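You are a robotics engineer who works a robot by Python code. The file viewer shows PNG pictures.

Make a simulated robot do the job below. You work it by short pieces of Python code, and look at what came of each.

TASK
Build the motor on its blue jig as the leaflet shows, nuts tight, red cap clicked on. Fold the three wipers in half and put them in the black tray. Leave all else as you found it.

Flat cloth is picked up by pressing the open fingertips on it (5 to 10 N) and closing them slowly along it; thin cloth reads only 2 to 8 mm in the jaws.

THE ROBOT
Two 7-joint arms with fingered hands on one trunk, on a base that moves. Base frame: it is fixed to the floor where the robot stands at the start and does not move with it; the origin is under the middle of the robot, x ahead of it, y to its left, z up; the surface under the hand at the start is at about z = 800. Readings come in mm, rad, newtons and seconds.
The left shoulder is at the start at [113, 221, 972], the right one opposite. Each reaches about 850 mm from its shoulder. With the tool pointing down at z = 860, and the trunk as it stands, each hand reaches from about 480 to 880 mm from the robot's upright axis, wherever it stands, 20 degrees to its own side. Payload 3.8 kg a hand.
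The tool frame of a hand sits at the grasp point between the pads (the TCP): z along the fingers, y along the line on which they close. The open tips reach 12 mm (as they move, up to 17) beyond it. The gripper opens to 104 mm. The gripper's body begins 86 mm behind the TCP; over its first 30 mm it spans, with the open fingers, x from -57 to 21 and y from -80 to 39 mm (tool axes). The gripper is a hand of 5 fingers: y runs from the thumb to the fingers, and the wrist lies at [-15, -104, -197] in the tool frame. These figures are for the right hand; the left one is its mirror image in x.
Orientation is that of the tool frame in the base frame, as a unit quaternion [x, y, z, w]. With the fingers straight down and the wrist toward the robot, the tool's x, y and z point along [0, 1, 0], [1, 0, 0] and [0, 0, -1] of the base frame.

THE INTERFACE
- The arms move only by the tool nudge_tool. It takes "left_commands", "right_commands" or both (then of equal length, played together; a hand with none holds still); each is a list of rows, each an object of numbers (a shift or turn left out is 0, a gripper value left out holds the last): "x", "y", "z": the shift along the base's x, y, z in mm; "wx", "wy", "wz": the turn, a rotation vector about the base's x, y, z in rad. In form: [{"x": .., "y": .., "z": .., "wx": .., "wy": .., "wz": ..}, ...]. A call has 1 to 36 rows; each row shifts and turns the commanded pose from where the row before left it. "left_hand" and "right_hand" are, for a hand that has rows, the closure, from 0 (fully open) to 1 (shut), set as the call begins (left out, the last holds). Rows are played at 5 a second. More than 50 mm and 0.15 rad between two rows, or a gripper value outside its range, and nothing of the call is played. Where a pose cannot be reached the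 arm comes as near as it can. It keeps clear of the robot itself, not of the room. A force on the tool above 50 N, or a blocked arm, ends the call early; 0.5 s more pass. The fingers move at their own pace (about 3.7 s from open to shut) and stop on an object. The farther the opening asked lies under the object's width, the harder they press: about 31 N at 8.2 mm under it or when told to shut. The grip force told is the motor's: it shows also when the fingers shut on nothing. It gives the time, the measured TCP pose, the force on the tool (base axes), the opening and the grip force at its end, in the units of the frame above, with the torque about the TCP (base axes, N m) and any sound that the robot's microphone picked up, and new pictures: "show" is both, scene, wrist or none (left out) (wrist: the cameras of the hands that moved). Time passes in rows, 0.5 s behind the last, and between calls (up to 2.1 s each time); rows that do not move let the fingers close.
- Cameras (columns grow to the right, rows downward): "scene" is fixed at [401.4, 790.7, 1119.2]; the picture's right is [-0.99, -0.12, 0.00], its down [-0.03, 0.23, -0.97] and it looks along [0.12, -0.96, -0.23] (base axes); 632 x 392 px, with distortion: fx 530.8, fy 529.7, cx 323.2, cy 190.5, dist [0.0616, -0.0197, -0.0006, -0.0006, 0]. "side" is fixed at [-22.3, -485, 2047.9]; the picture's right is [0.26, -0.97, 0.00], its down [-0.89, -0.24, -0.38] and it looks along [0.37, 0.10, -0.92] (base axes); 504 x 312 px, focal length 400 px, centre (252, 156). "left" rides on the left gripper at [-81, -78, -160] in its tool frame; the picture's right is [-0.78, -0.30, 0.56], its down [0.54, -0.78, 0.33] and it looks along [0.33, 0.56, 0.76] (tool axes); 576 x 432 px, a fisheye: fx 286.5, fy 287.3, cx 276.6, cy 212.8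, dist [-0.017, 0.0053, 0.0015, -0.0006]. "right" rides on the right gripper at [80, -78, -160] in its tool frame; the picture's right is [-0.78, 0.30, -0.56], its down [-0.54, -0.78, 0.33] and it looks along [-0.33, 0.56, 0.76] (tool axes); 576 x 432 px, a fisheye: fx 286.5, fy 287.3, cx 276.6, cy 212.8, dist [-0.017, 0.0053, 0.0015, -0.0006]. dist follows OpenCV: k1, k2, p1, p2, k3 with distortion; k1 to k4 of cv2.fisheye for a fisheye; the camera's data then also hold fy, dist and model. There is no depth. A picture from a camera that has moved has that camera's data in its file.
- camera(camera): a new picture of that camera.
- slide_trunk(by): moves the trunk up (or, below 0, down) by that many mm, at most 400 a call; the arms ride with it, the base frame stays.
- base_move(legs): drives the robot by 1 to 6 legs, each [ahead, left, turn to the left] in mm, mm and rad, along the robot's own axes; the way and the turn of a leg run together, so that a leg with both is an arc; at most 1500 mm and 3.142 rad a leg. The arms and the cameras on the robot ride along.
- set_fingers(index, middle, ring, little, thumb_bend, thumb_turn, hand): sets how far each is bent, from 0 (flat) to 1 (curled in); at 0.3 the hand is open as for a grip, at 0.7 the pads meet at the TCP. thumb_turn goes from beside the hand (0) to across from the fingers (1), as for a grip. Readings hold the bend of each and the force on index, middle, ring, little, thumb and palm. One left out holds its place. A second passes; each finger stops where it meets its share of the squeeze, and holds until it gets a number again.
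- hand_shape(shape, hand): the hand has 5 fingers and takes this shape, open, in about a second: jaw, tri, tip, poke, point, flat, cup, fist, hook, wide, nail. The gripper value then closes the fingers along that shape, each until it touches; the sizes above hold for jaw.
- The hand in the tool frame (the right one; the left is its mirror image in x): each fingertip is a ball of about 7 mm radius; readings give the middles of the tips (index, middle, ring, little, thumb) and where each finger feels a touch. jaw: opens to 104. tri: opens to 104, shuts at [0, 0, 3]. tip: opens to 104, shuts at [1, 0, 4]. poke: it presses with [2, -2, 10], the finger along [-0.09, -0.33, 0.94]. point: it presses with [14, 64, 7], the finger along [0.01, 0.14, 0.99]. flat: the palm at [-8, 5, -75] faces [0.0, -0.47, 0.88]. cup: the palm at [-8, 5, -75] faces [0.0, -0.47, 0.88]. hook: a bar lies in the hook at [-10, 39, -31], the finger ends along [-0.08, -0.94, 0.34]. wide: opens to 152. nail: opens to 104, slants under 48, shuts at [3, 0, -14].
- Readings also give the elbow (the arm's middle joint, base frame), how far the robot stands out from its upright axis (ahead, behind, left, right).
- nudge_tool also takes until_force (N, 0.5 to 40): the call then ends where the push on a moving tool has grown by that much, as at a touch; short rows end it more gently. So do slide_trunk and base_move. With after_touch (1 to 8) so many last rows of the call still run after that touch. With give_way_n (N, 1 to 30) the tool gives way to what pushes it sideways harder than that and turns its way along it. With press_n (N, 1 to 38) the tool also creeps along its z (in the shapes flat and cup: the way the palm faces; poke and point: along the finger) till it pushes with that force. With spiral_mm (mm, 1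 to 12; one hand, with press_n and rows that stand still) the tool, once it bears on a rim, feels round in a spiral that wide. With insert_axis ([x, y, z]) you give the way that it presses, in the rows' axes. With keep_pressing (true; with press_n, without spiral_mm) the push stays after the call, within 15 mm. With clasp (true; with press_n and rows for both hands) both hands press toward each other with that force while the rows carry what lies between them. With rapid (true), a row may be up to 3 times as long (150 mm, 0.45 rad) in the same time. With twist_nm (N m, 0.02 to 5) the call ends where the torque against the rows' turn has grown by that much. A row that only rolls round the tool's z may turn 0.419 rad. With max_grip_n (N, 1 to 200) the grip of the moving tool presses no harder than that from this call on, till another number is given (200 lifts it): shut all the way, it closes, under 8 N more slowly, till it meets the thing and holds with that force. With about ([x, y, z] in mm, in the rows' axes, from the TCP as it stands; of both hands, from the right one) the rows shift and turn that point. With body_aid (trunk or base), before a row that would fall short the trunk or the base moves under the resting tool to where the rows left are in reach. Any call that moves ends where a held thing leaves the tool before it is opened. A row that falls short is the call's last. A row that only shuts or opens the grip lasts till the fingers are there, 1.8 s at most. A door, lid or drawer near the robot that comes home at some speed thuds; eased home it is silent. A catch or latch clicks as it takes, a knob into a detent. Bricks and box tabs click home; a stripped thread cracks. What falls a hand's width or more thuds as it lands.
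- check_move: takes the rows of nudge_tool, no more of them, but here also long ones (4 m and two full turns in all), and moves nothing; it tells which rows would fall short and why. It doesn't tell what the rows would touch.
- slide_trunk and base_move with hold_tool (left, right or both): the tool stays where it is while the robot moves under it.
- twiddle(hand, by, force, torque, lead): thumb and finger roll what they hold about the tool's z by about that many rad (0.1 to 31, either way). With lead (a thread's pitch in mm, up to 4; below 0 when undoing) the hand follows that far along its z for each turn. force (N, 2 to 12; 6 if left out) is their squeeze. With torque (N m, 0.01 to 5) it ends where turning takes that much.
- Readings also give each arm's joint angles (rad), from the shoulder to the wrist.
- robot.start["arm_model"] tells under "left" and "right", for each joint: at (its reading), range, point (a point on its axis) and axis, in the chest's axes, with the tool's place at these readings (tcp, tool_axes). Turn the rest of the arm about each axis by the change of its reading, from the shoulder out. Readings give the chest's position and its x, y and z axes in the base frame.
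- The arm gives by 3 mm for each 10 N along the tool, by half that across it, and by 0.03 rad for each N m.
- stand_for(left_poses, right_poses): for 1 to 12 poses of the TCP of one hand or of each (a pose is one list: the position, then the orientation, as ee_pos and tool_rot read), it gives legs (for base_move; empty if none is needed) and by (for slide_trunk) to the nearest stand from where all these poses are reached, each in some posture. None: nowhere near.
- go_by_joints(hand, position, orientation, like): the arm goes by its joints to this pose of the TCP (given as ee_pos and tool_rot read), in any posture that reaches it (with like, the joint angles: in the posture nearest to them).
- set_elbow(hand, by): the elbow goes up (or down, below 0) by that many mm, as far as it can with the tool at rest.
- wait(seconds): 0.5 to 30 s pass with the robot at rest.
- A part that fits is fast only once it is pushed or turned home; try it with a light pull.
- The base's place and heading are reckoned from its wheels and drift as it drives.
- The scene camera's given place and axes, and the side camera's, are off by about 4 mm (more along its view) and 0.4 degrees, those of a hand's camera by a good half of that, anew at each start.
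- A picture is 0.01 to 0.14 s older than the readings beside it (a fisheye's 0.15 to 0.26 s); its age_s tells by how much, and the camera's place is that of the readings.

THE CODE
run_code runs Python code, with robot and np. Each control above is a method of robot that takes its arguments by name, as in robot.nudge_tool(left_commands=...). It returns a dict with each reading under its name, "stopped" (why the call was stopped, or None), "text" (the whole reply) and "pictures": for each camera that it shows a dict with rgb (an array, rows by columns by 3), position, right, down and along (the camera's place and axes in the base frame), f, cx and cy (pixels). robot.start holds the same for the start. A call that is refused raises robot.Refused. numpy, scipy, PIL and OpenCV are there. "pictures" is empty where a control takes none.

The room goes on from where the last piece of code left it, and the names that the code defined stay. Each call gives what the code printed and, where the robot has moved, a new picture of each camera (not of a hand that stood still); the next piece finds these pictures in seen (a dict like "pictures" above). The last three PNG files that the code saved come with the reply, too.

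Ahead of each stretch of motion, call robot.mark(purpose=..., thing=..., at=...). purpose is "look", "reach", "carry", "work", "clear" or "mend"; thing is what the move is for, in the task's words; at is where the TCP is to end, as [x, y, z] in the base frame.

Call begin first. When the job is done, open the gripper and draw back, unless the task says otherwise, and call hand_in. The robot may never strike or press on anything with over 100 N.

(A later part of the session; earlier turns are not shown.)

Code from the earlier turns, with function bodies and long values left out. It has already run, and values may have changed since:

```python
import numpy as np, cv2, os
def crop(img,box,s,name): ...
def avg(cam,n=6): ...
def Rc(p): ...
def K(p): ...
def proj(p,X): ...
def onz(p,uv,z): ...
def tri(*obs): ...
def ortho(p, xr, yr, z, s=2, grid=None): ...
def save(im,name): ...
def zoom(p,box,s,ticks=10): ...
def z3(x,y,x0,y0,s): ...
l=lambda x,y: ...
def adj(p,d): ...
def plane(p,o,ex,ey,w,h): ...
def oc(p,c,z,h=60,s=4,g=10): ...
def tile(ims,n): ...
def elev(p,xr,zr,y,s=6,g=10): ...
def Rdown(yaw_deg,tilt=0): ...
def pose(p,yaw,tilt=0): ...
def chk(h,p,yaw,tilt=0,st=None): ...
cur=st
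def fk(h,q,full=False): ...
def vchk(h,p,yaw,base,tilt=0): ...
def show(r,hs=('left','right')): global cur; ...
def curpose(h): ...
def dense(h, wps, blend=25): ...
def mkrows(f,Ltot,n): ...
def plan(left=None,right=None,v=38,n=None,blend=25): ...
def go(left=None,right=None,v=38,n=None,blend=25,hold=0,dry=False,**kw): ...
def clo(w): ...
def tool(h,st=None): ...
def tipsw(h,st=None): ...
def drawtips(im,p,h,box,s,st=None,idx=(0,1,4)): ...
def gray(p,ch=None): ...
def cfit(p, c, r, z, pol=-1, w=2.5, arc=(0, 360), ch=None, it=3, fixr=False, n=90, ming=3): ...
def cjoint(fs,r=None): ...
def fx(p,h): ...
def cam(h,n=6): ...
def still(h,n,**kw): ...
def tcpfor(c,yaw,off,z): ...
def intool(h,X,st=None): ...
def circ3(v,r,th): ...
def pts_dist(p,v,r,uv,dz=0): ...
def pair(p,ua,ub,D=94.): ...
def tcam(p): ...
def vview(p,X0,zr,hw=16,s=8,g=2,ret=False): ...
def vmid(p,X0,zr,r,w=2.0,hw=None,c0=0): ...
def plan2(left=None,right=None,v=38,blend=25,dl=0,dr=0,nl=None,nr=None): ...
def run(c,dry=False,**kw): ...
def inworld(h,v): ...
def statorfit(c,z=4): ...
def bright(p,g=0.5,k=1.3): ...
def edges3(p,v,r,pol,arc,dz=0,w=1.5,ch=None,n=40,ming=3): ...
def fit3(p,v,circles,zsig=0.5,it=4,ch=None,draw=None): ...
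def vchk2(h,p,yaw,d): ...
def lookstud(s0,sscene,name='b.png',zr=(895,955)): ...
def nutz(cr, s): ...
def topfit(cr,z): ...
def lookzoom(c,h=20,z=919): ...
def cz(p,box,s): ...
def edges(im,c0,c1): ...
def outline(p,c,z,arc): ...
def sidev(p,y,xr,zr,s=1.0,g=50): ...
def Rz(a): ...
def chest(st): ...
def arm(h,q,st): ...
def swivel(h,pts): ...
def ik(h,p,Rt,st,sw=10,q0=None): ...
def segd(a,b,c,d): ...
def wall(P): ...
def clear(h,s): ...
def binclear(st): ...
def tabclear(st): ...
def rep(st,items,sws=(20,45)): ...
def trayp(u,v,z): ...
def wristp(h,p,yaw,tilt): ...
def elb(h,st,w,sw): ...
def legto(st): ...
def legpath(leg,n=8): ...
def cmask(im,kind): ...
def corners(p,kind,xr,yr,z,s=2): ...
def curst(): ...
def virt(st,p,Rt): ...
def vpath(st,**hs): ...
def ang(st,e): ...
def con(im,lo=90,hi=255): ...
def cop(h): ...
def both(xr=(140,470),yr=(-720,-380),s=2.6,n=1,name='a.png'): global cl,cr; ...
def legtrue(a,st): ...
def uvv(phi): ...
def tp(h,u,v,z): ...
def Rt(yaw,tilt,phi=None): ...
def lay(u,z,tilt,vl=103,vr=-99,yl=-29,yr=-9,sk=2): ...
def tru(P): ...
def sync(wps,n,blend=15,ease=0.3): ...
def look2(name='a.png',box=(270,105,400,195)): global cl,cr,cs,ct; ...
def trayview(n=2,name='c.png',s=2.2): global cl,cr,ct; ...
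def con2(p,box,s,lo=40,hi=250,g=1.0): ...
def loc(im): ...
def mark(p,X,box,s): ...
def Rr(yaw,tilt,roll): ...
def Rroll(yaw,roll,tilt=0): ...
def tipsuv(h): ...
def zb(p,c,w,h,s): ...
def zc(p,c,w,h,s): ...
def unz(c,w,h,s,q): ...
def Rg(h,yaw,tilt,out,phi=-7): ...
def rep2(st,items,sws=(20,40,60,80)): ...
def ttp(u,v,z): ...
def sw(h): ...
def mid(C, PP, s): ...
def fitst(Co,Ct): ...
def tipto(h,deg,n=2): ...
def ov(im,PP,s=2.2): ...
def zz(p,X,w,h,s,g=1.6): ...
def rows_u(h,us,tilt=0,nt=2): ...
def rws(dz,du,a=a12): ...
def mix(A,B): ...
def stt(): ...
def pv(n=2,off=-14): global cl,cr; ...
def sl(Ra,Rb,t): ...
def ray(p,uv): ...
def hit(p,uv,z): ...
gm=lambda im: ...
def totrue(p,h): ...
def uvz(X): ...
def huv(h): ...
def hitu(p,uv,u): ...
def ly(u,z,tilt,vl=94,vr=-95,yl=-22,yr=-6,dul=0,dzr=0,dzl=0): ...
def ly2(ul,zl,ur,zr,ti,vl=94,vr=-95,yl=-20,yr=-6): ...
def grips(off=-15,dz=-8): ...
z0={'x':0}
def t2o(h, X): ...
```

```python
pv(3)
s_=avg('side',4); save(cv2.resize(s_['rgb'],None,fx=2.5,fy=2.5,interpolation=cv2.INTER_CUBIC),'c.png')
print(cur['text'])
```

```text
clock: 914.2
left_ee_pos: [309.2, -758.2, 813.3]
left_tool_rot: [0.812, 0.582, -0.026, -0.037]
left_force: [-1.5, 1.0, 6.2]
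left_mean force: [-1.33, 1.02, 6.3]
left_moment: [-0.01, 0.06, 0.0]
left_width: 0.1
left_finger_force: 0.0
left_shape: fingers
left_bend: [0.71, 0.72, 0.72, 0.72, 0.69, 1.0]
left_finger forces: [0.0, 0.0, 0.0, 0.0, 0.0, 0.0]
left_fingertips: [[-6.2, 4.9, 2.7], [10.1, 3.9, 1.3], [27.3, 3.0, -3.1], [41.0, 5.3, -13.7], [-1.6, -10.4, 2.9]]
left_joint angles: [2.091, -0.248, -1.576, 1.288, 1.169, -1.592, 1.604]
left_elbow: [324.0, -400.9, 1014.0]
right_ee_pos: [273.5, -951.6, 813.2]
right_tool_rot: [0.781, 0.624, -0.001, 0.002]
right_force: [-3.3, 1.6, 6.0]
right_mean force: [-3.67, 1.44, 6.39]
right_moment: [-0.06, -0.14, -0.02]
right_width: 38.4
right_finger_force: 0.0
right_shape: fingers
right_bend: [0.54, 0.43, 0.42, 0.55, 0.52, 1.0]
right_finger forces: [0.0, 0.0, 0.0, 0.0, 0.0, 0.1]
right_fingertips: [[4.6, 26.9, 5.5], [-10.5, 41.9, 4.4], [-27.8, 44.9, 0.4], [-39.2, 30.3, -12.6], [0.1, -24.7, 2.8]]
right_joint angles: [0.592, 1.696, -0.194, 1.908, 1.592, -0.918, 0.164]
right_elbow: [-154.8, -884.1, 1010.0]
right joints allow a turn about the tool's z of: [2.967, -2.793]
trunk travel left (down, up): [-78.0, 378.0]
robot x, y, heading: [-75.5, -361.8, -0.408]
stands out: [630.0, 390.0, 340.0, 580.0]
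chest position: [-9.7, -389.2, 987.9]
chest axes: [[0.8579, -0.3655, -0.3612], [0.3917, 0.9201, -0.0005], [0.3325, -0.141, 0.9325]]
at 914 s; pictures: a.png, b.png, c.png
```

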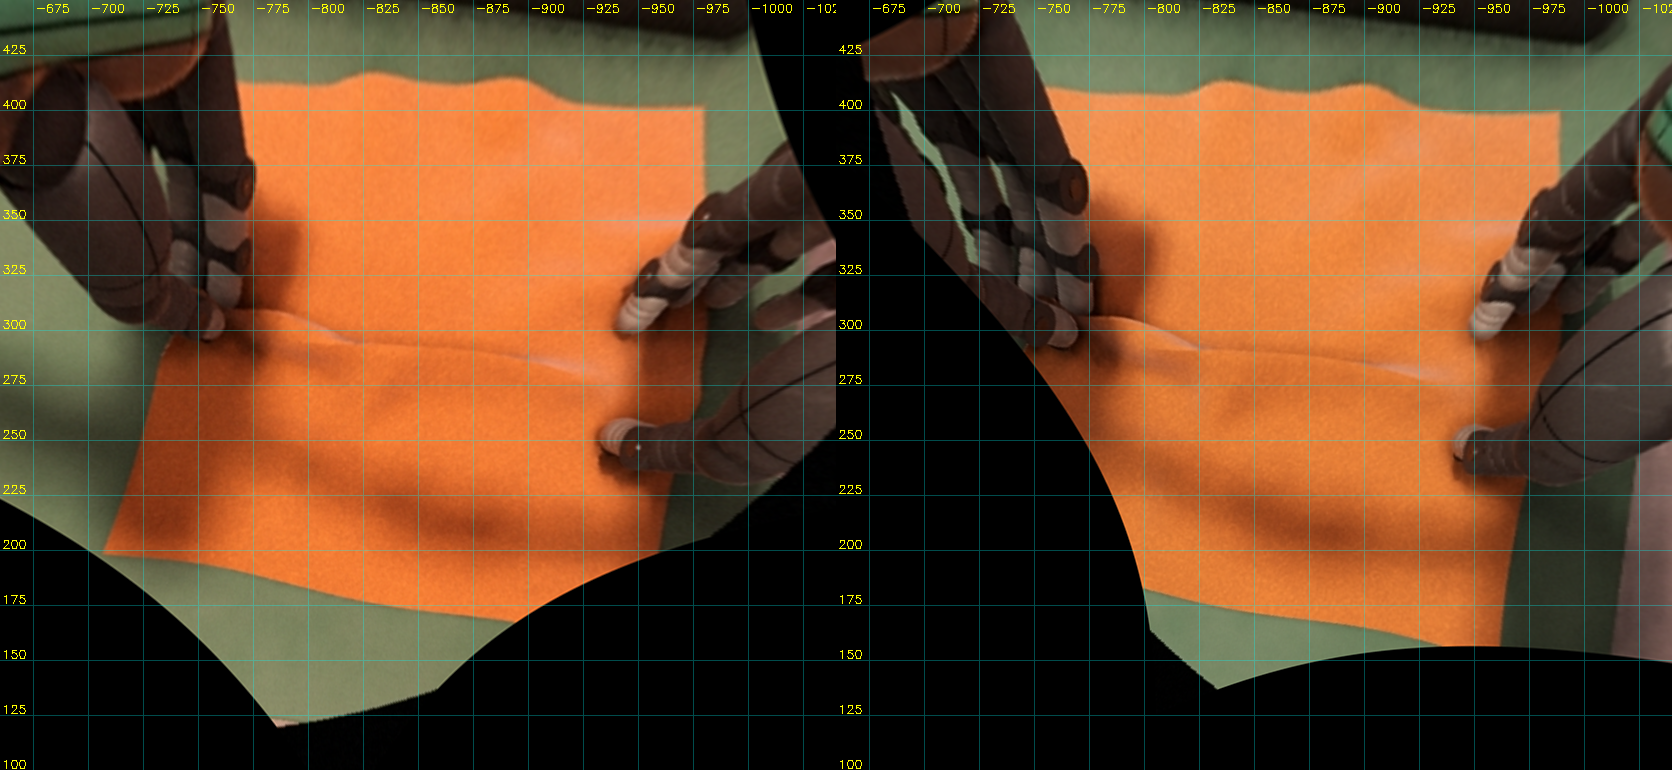

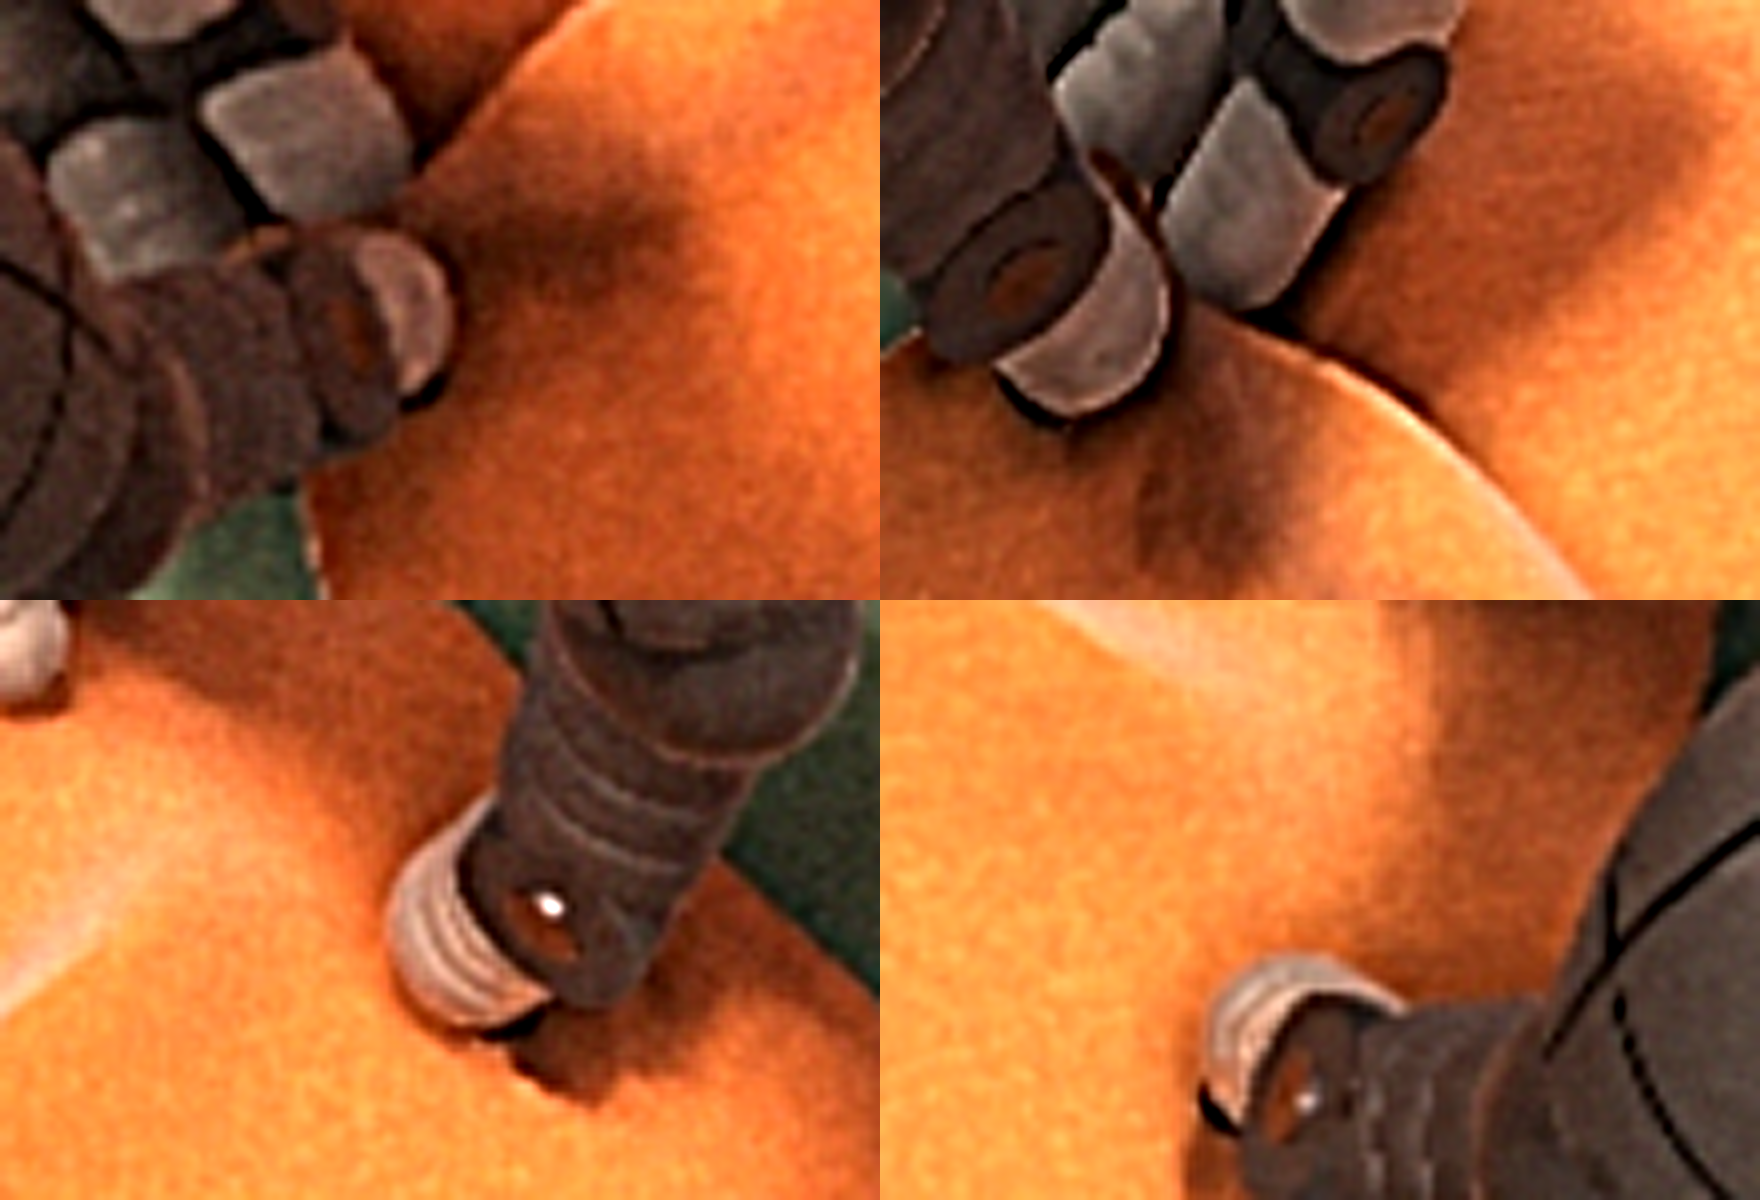

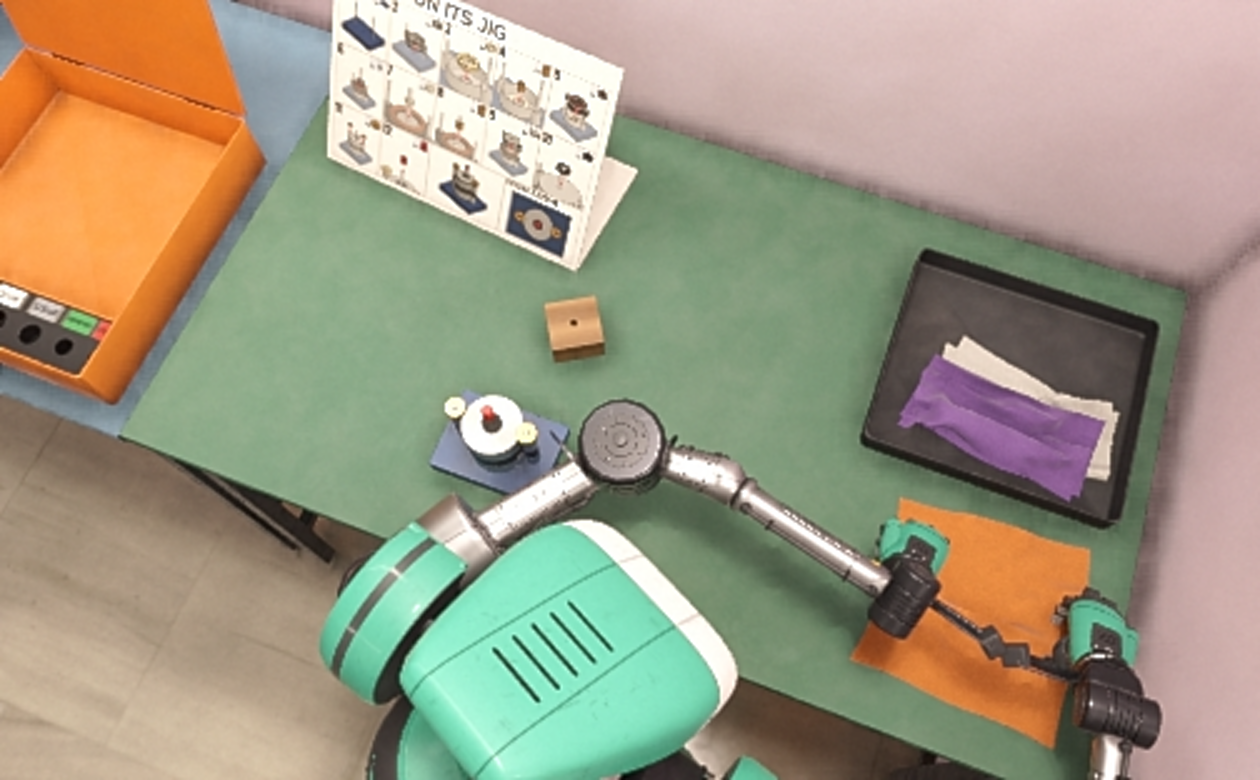

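```python
cl=cam('left',4); cr=cam('right',4)
print(cl['position'],cr['position'])
X=np.array([278,-950,806.])
save(np.hstack([zz(cl,X+[3,9,0],130,130,7,1.2),zz(cr,X,130,130,7,1.2)]),'a.png')
save(np.hstack([cv2.resize(gm(cl['rgb']),None,fx=1.6,fy=1.6,interpolation=cv2.INTER_CUBIC),cv2.resize(gm(cr['rgb']),None,fx=1.6,fy=1.6,interpolation=cv2.INTER_CUBIC)]),'b.png')
```

```text
[ 221.41544 -813.53434  978.16425] [ 213.23878 -855.90678  971.01536]
at 914 s; pictures: a.png, b.png
```

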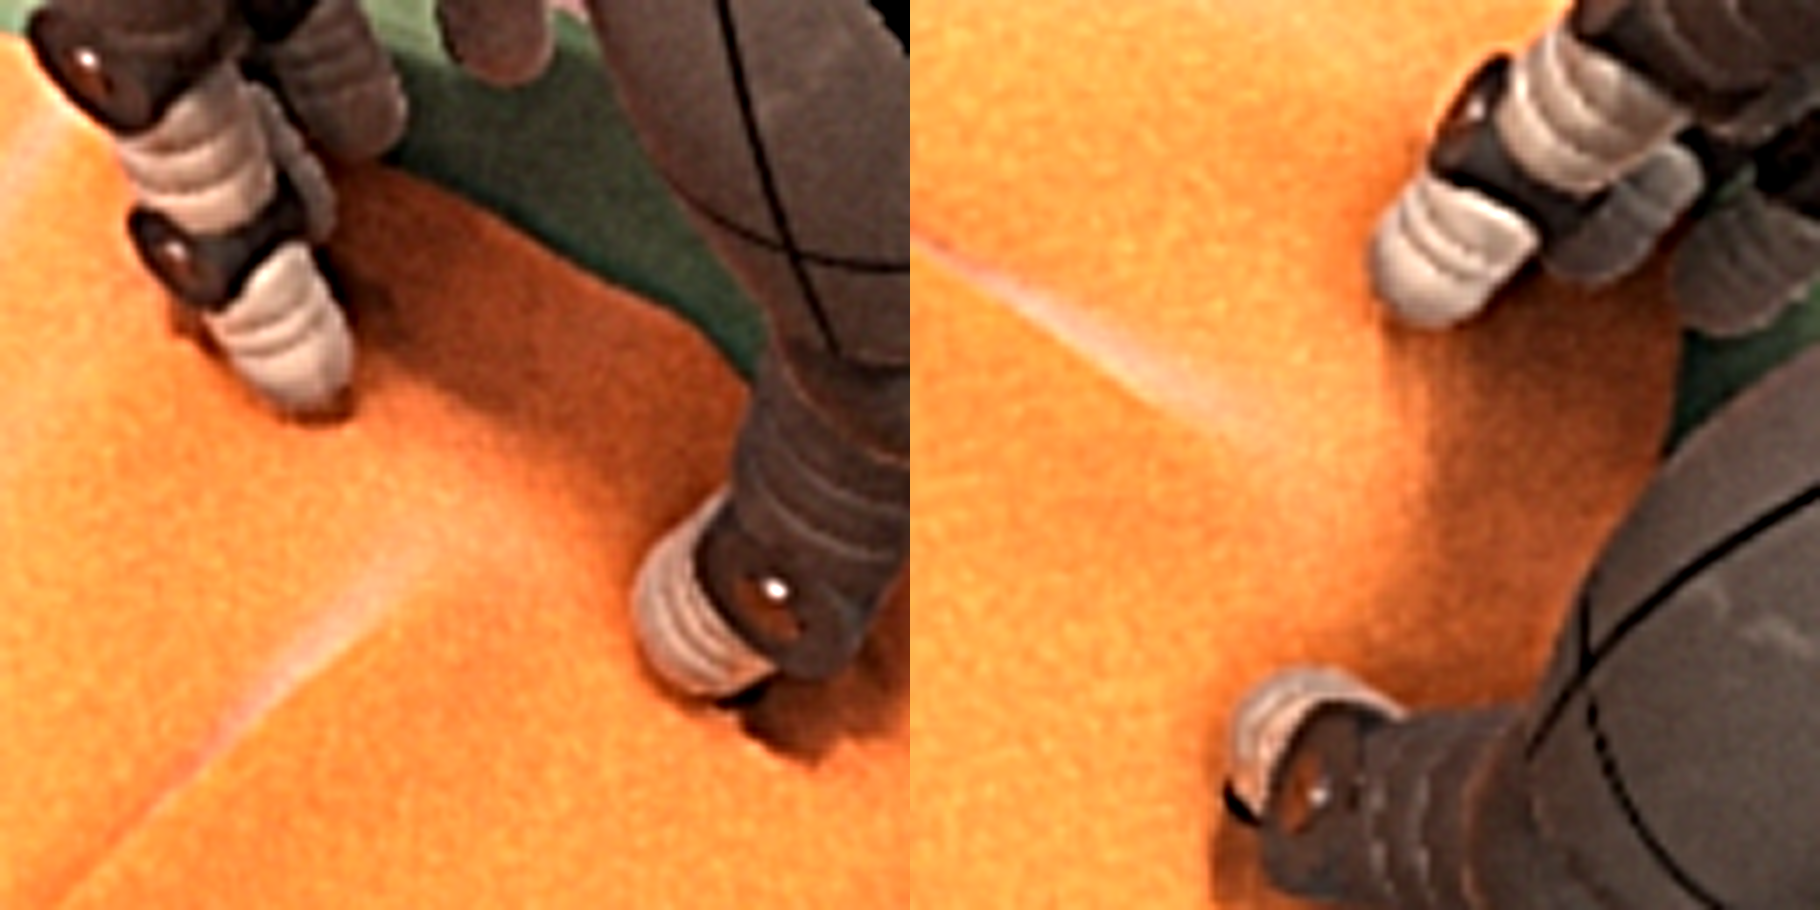

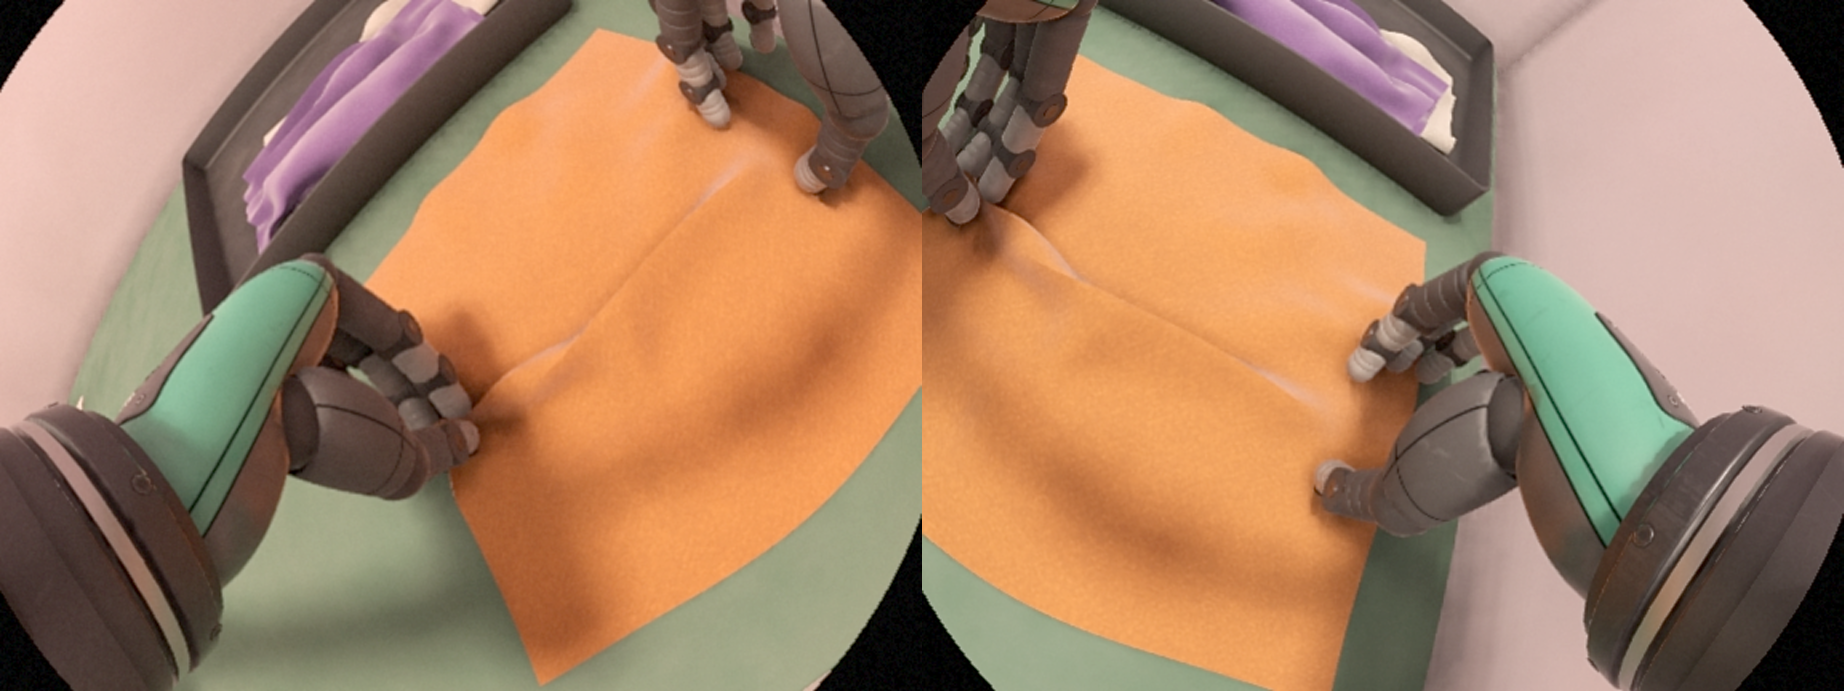

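```python
robot.mark(purpose='work',thing='orange wiper',at=[273.5,-951.6,813.2])
show(robot.set_fingers(index=.66,middle=.54,ring=.54,hand='right'),['right']); stt()
pv(3)
X=np.array([272,-950,808.])
save(np.hstack([zz(cl,X+[3,9,0],130,130,7,1.2),zz(cr,X,130,130,7,1.2)]),'b.png')
```

```text
t 915.3 stopped: None
right [ 275.4 -952.8  813.8] yaw -12.8 z [ 0.006 -0.008 -1.   ] F [2.6, -1.8, 6.4] M [-0.1, -0.23, -0.1] w 35.0 g 0.0 [0.1, 0.0, 0.0, 0.0, 0.1, 0.1]
  | left_mean force: [-2.01, 1.53, 6.91]
  | right_mean force: [0.18, -1.08, 6.44]
left [0.71, 0.72, 0.72, 0.72, 0.69, 1.0] [[-6.2, 4.9, 2.7], [10.1, 3.9, 1.3], [-1.6, -10.4, 2.9]] (array([ -0.9, -14.9]), array([-2.5,  1.5,  7.6])) [[311.7, -765.6, 810.2], [316.1, -749.8, 811.6], [298.7, -756.3, 811.4]]
right [0.56, 0.53, 0.54, 0.55, 0.56, 1.0] [[6.1, 22.2, 6.2], [-11.2, 28.7, 4.3], [0.1, -24.7, 2.8]] (array([-5.1, 35.9]), array([ 2.8, -2. ,  6.2])) [[298.4, -951.8, 807.7], [300.9, -970.1, 809.8], [251.3, -947.3, 810.8]]
at 915 s; pictures: scene, right, side, a.png, b.png
```

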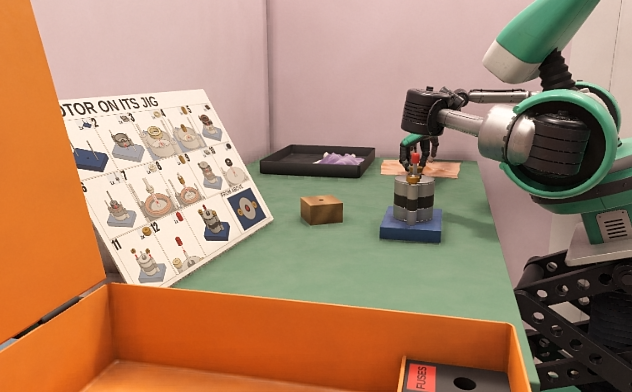

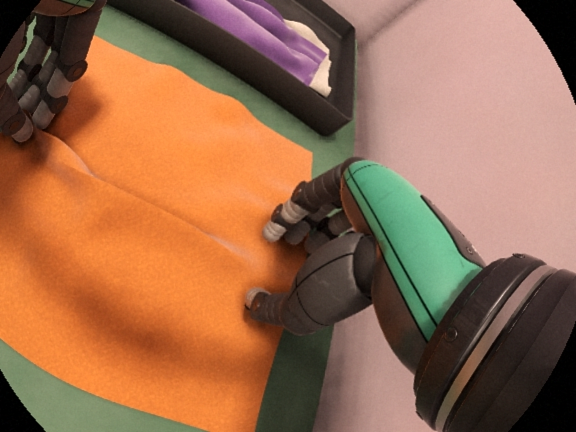

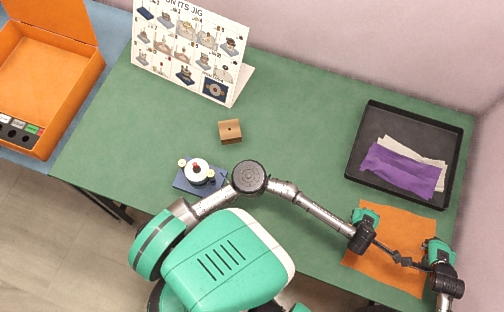

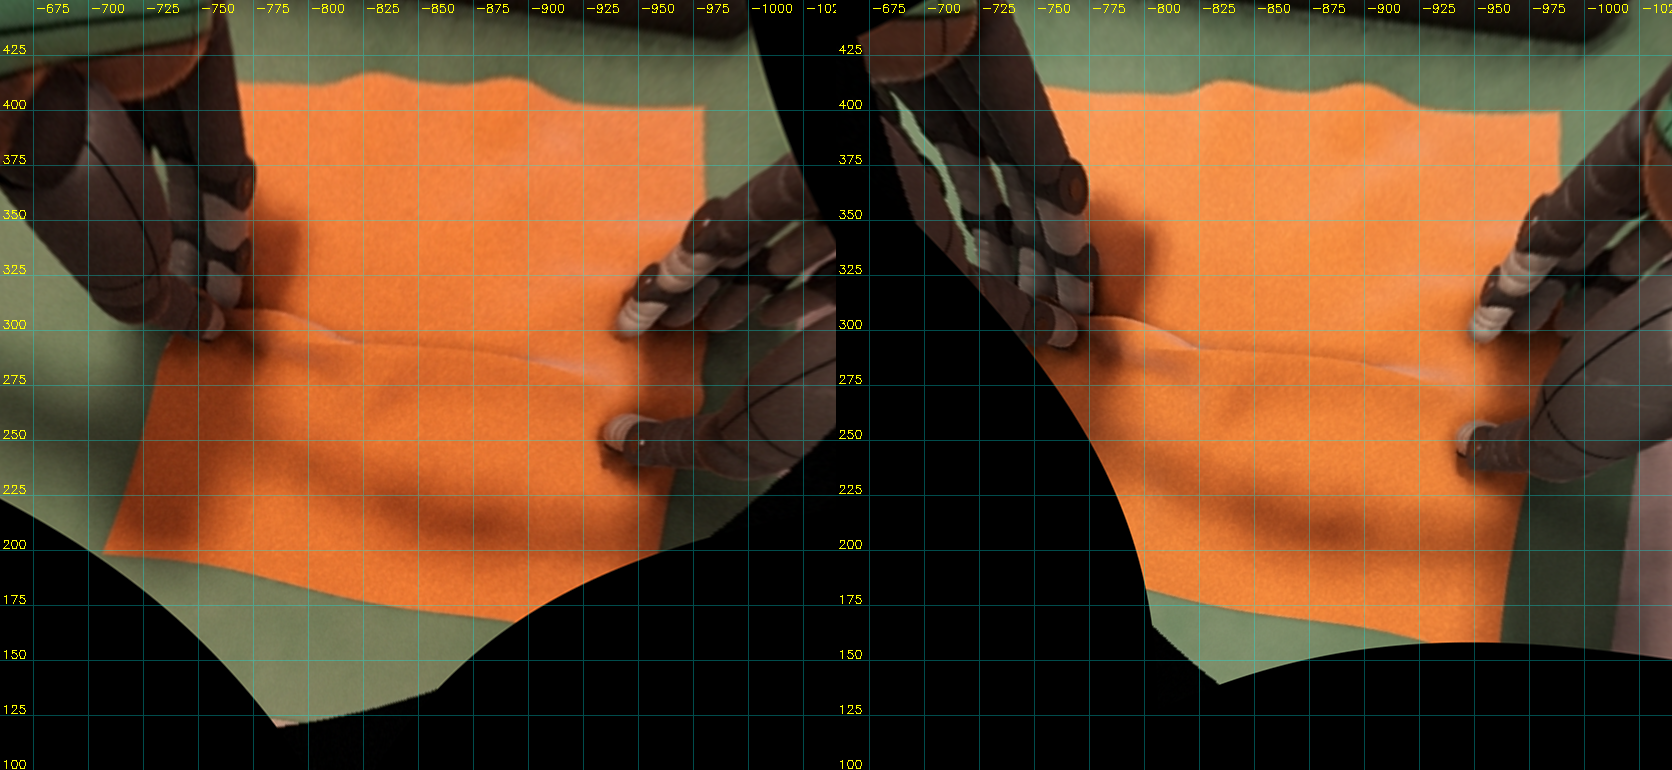

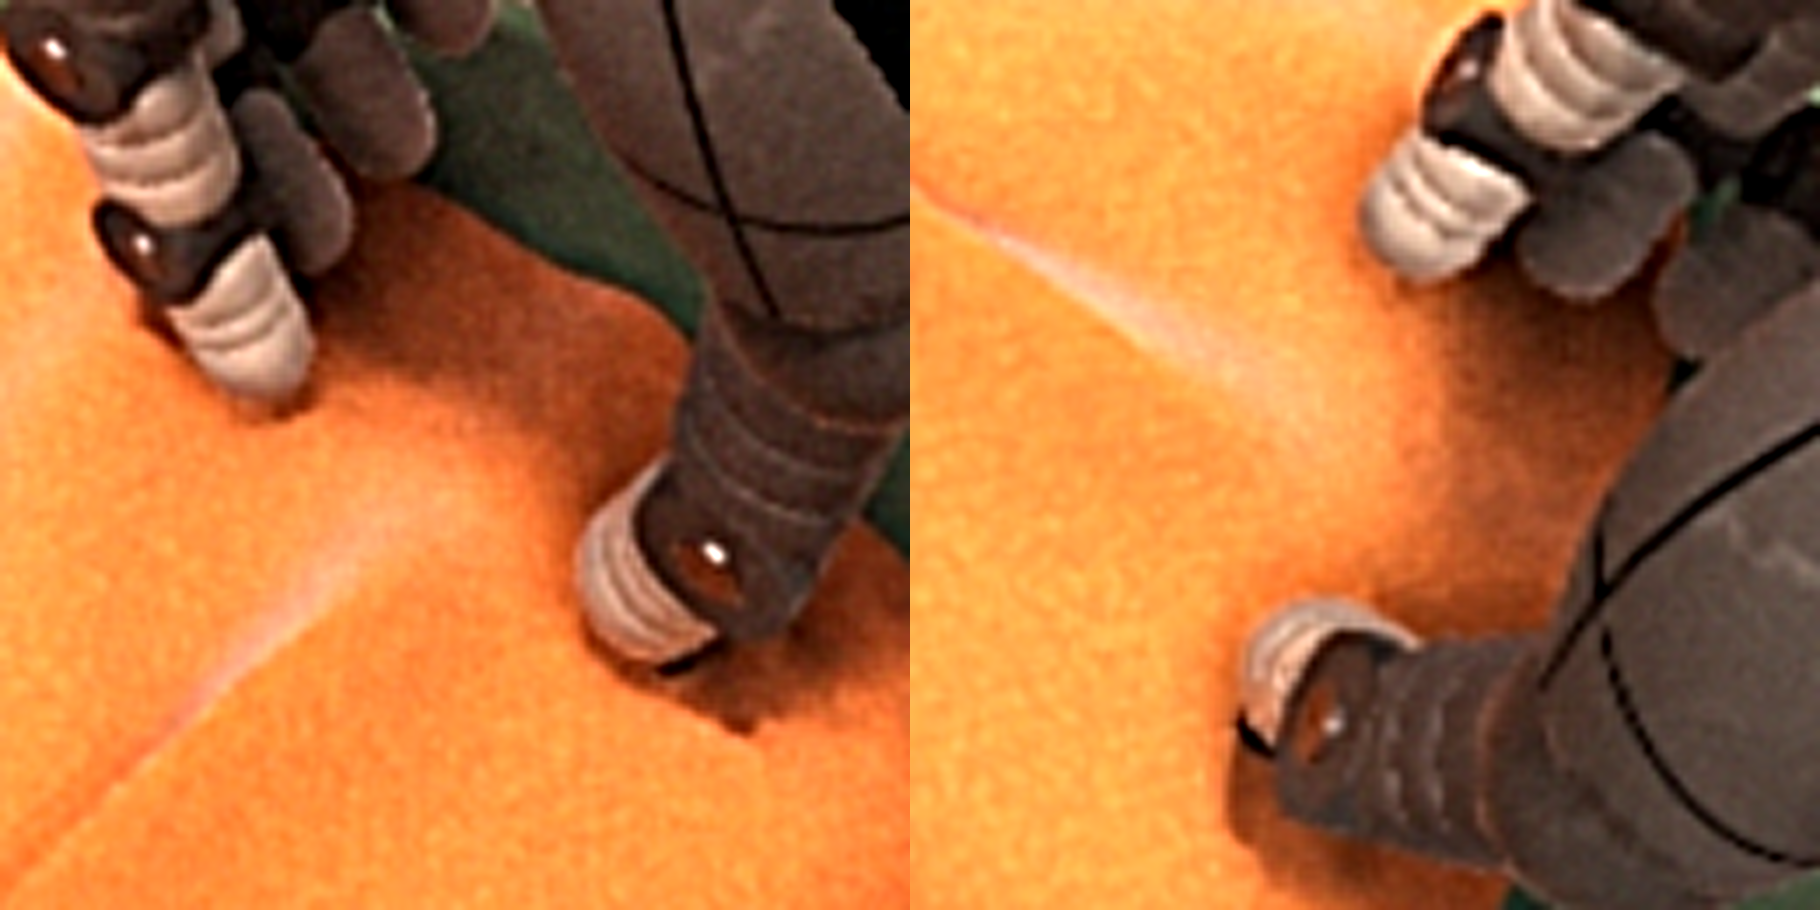

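```python
robot.mark(purpose='mend',thing='orange wiper',at=[274,-952,819])
tl=tipto('left',2.8,3); tr=tipto('right',-1.2,3)
cL=[dict(t_,z=2.) for t_ in tl]; cR=[dict(t_,z=2.,x=-.4) for t_ in tr]
show(robot.nudge_tool(left_commands=cL,right_commands=cR))
show(robot.set_fingers(index=.5,middle=.5,ring=.5,little=.55,thumb_bend=.5,hand='right'),['right'])
show(robot.set_fingers(index=.55,middle=.55,ring=.55,little=.6,thumb_bend=.54,hand='left'),['left']); stt()
pv(3)
XL=np.array([303,-760,808.]); XR=np.array([272,-950,808.])
save(np.vstack([np.hstack([zz(cl,XL,130,110,7,1.2),zz(cr,XL-[3,9,0],130,110,7,1.2)]),np.hstack([zz(cl,XR+[3,9,0],130,110,7,1.2),zz(cr,XR,130,110,7,1.2)])]),'b.png')
```

```text
t 916.4 stopped: None
left [ 310.5 -758.2  816.8] yaw -18.9 z [-0.129  0.043 -0.991] F [0.2, 0.0, -0.6] M [-0.04, 0.0, -0.01] w 0.0 g 0.1 [0.1, 0.1, 0.0, 0.1, 0.0, 0.0]
right [ 273.3 -951.9  816.7] yaw -12.9 z [ 0.022 -0.008 -1.   ] F [-0.1, 0.5, 0.3] M [-0.07, -0.01, -0.05] w 24.2 g 0.1 [0.0, 0.1, 0.0, 0.1, 0.1, 0.0]
  | left joints allow a turn about the tool's z of: [2.269, -0.349]
  | right joints allow a turn about the tool's z of: [2.967, -2.793]
t 917.7 stopped: None
right [ 273.3 -952.   816.3] yaw -12.9 z [ 0.022 -0.008 -1.   ] F [-0.1, 0.4, 0.1] M [-0.06, -0.03, -0.05] w 43.0 g 0.0 [0.0, 0.1, 0.0, 0.0, 0.0, 0.0]
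  | left_mean force: [0.08, 0.02, -0.55]
  | right_mean force: [-0.1, 0.36, 0.02]
t 919.0 stopped: None
left [ 310.5 -758.3  816.5] yaw -18.8 z [-0.13   0.042 -0.991] F [0.0, 0.1, -0.5] M [-0.03, -0.02, 0.0] w 32.2 g 0.2 [0.0, 0.0, 0.0, 0.1, 0.0, 0.1]
  | left_mean force: [0.1, 0.02, -0.55]
  | right_mean force: [-0.1, 0.36, 0.03]
left [0.63, 0.64, 0.62, 0.61, 0.55, 1.0] [[-5.0, 16.9, 2.5], [9.6, 16.0, 3.2], [-0.7, -30.4, 2.7]] (array([nan, nan]), array([-0.2,  0. ,  0. ])) [[324.4, -768.3, 811.7], [328.2, -754.2, 811.1], [281.4, -749.2, 818.0]]
right [0.5, 0.5, 0.5, 0.55, 0.5, 1.0] [[5.9, 32.7, 4.0], [-11.2, 32.9, 3.4], [-0.7, -33.9, 2.7]] (array([ 322.8, -381.7]), array([-0.1,  0.2, -0.1])) [[306.6, -953.6, 812.9], [302.9, -970.3, 813.6], [240.2, -945.1, 812.7]]
at 919 s; pictures: scene, right, left, side, a.png, b.png
```

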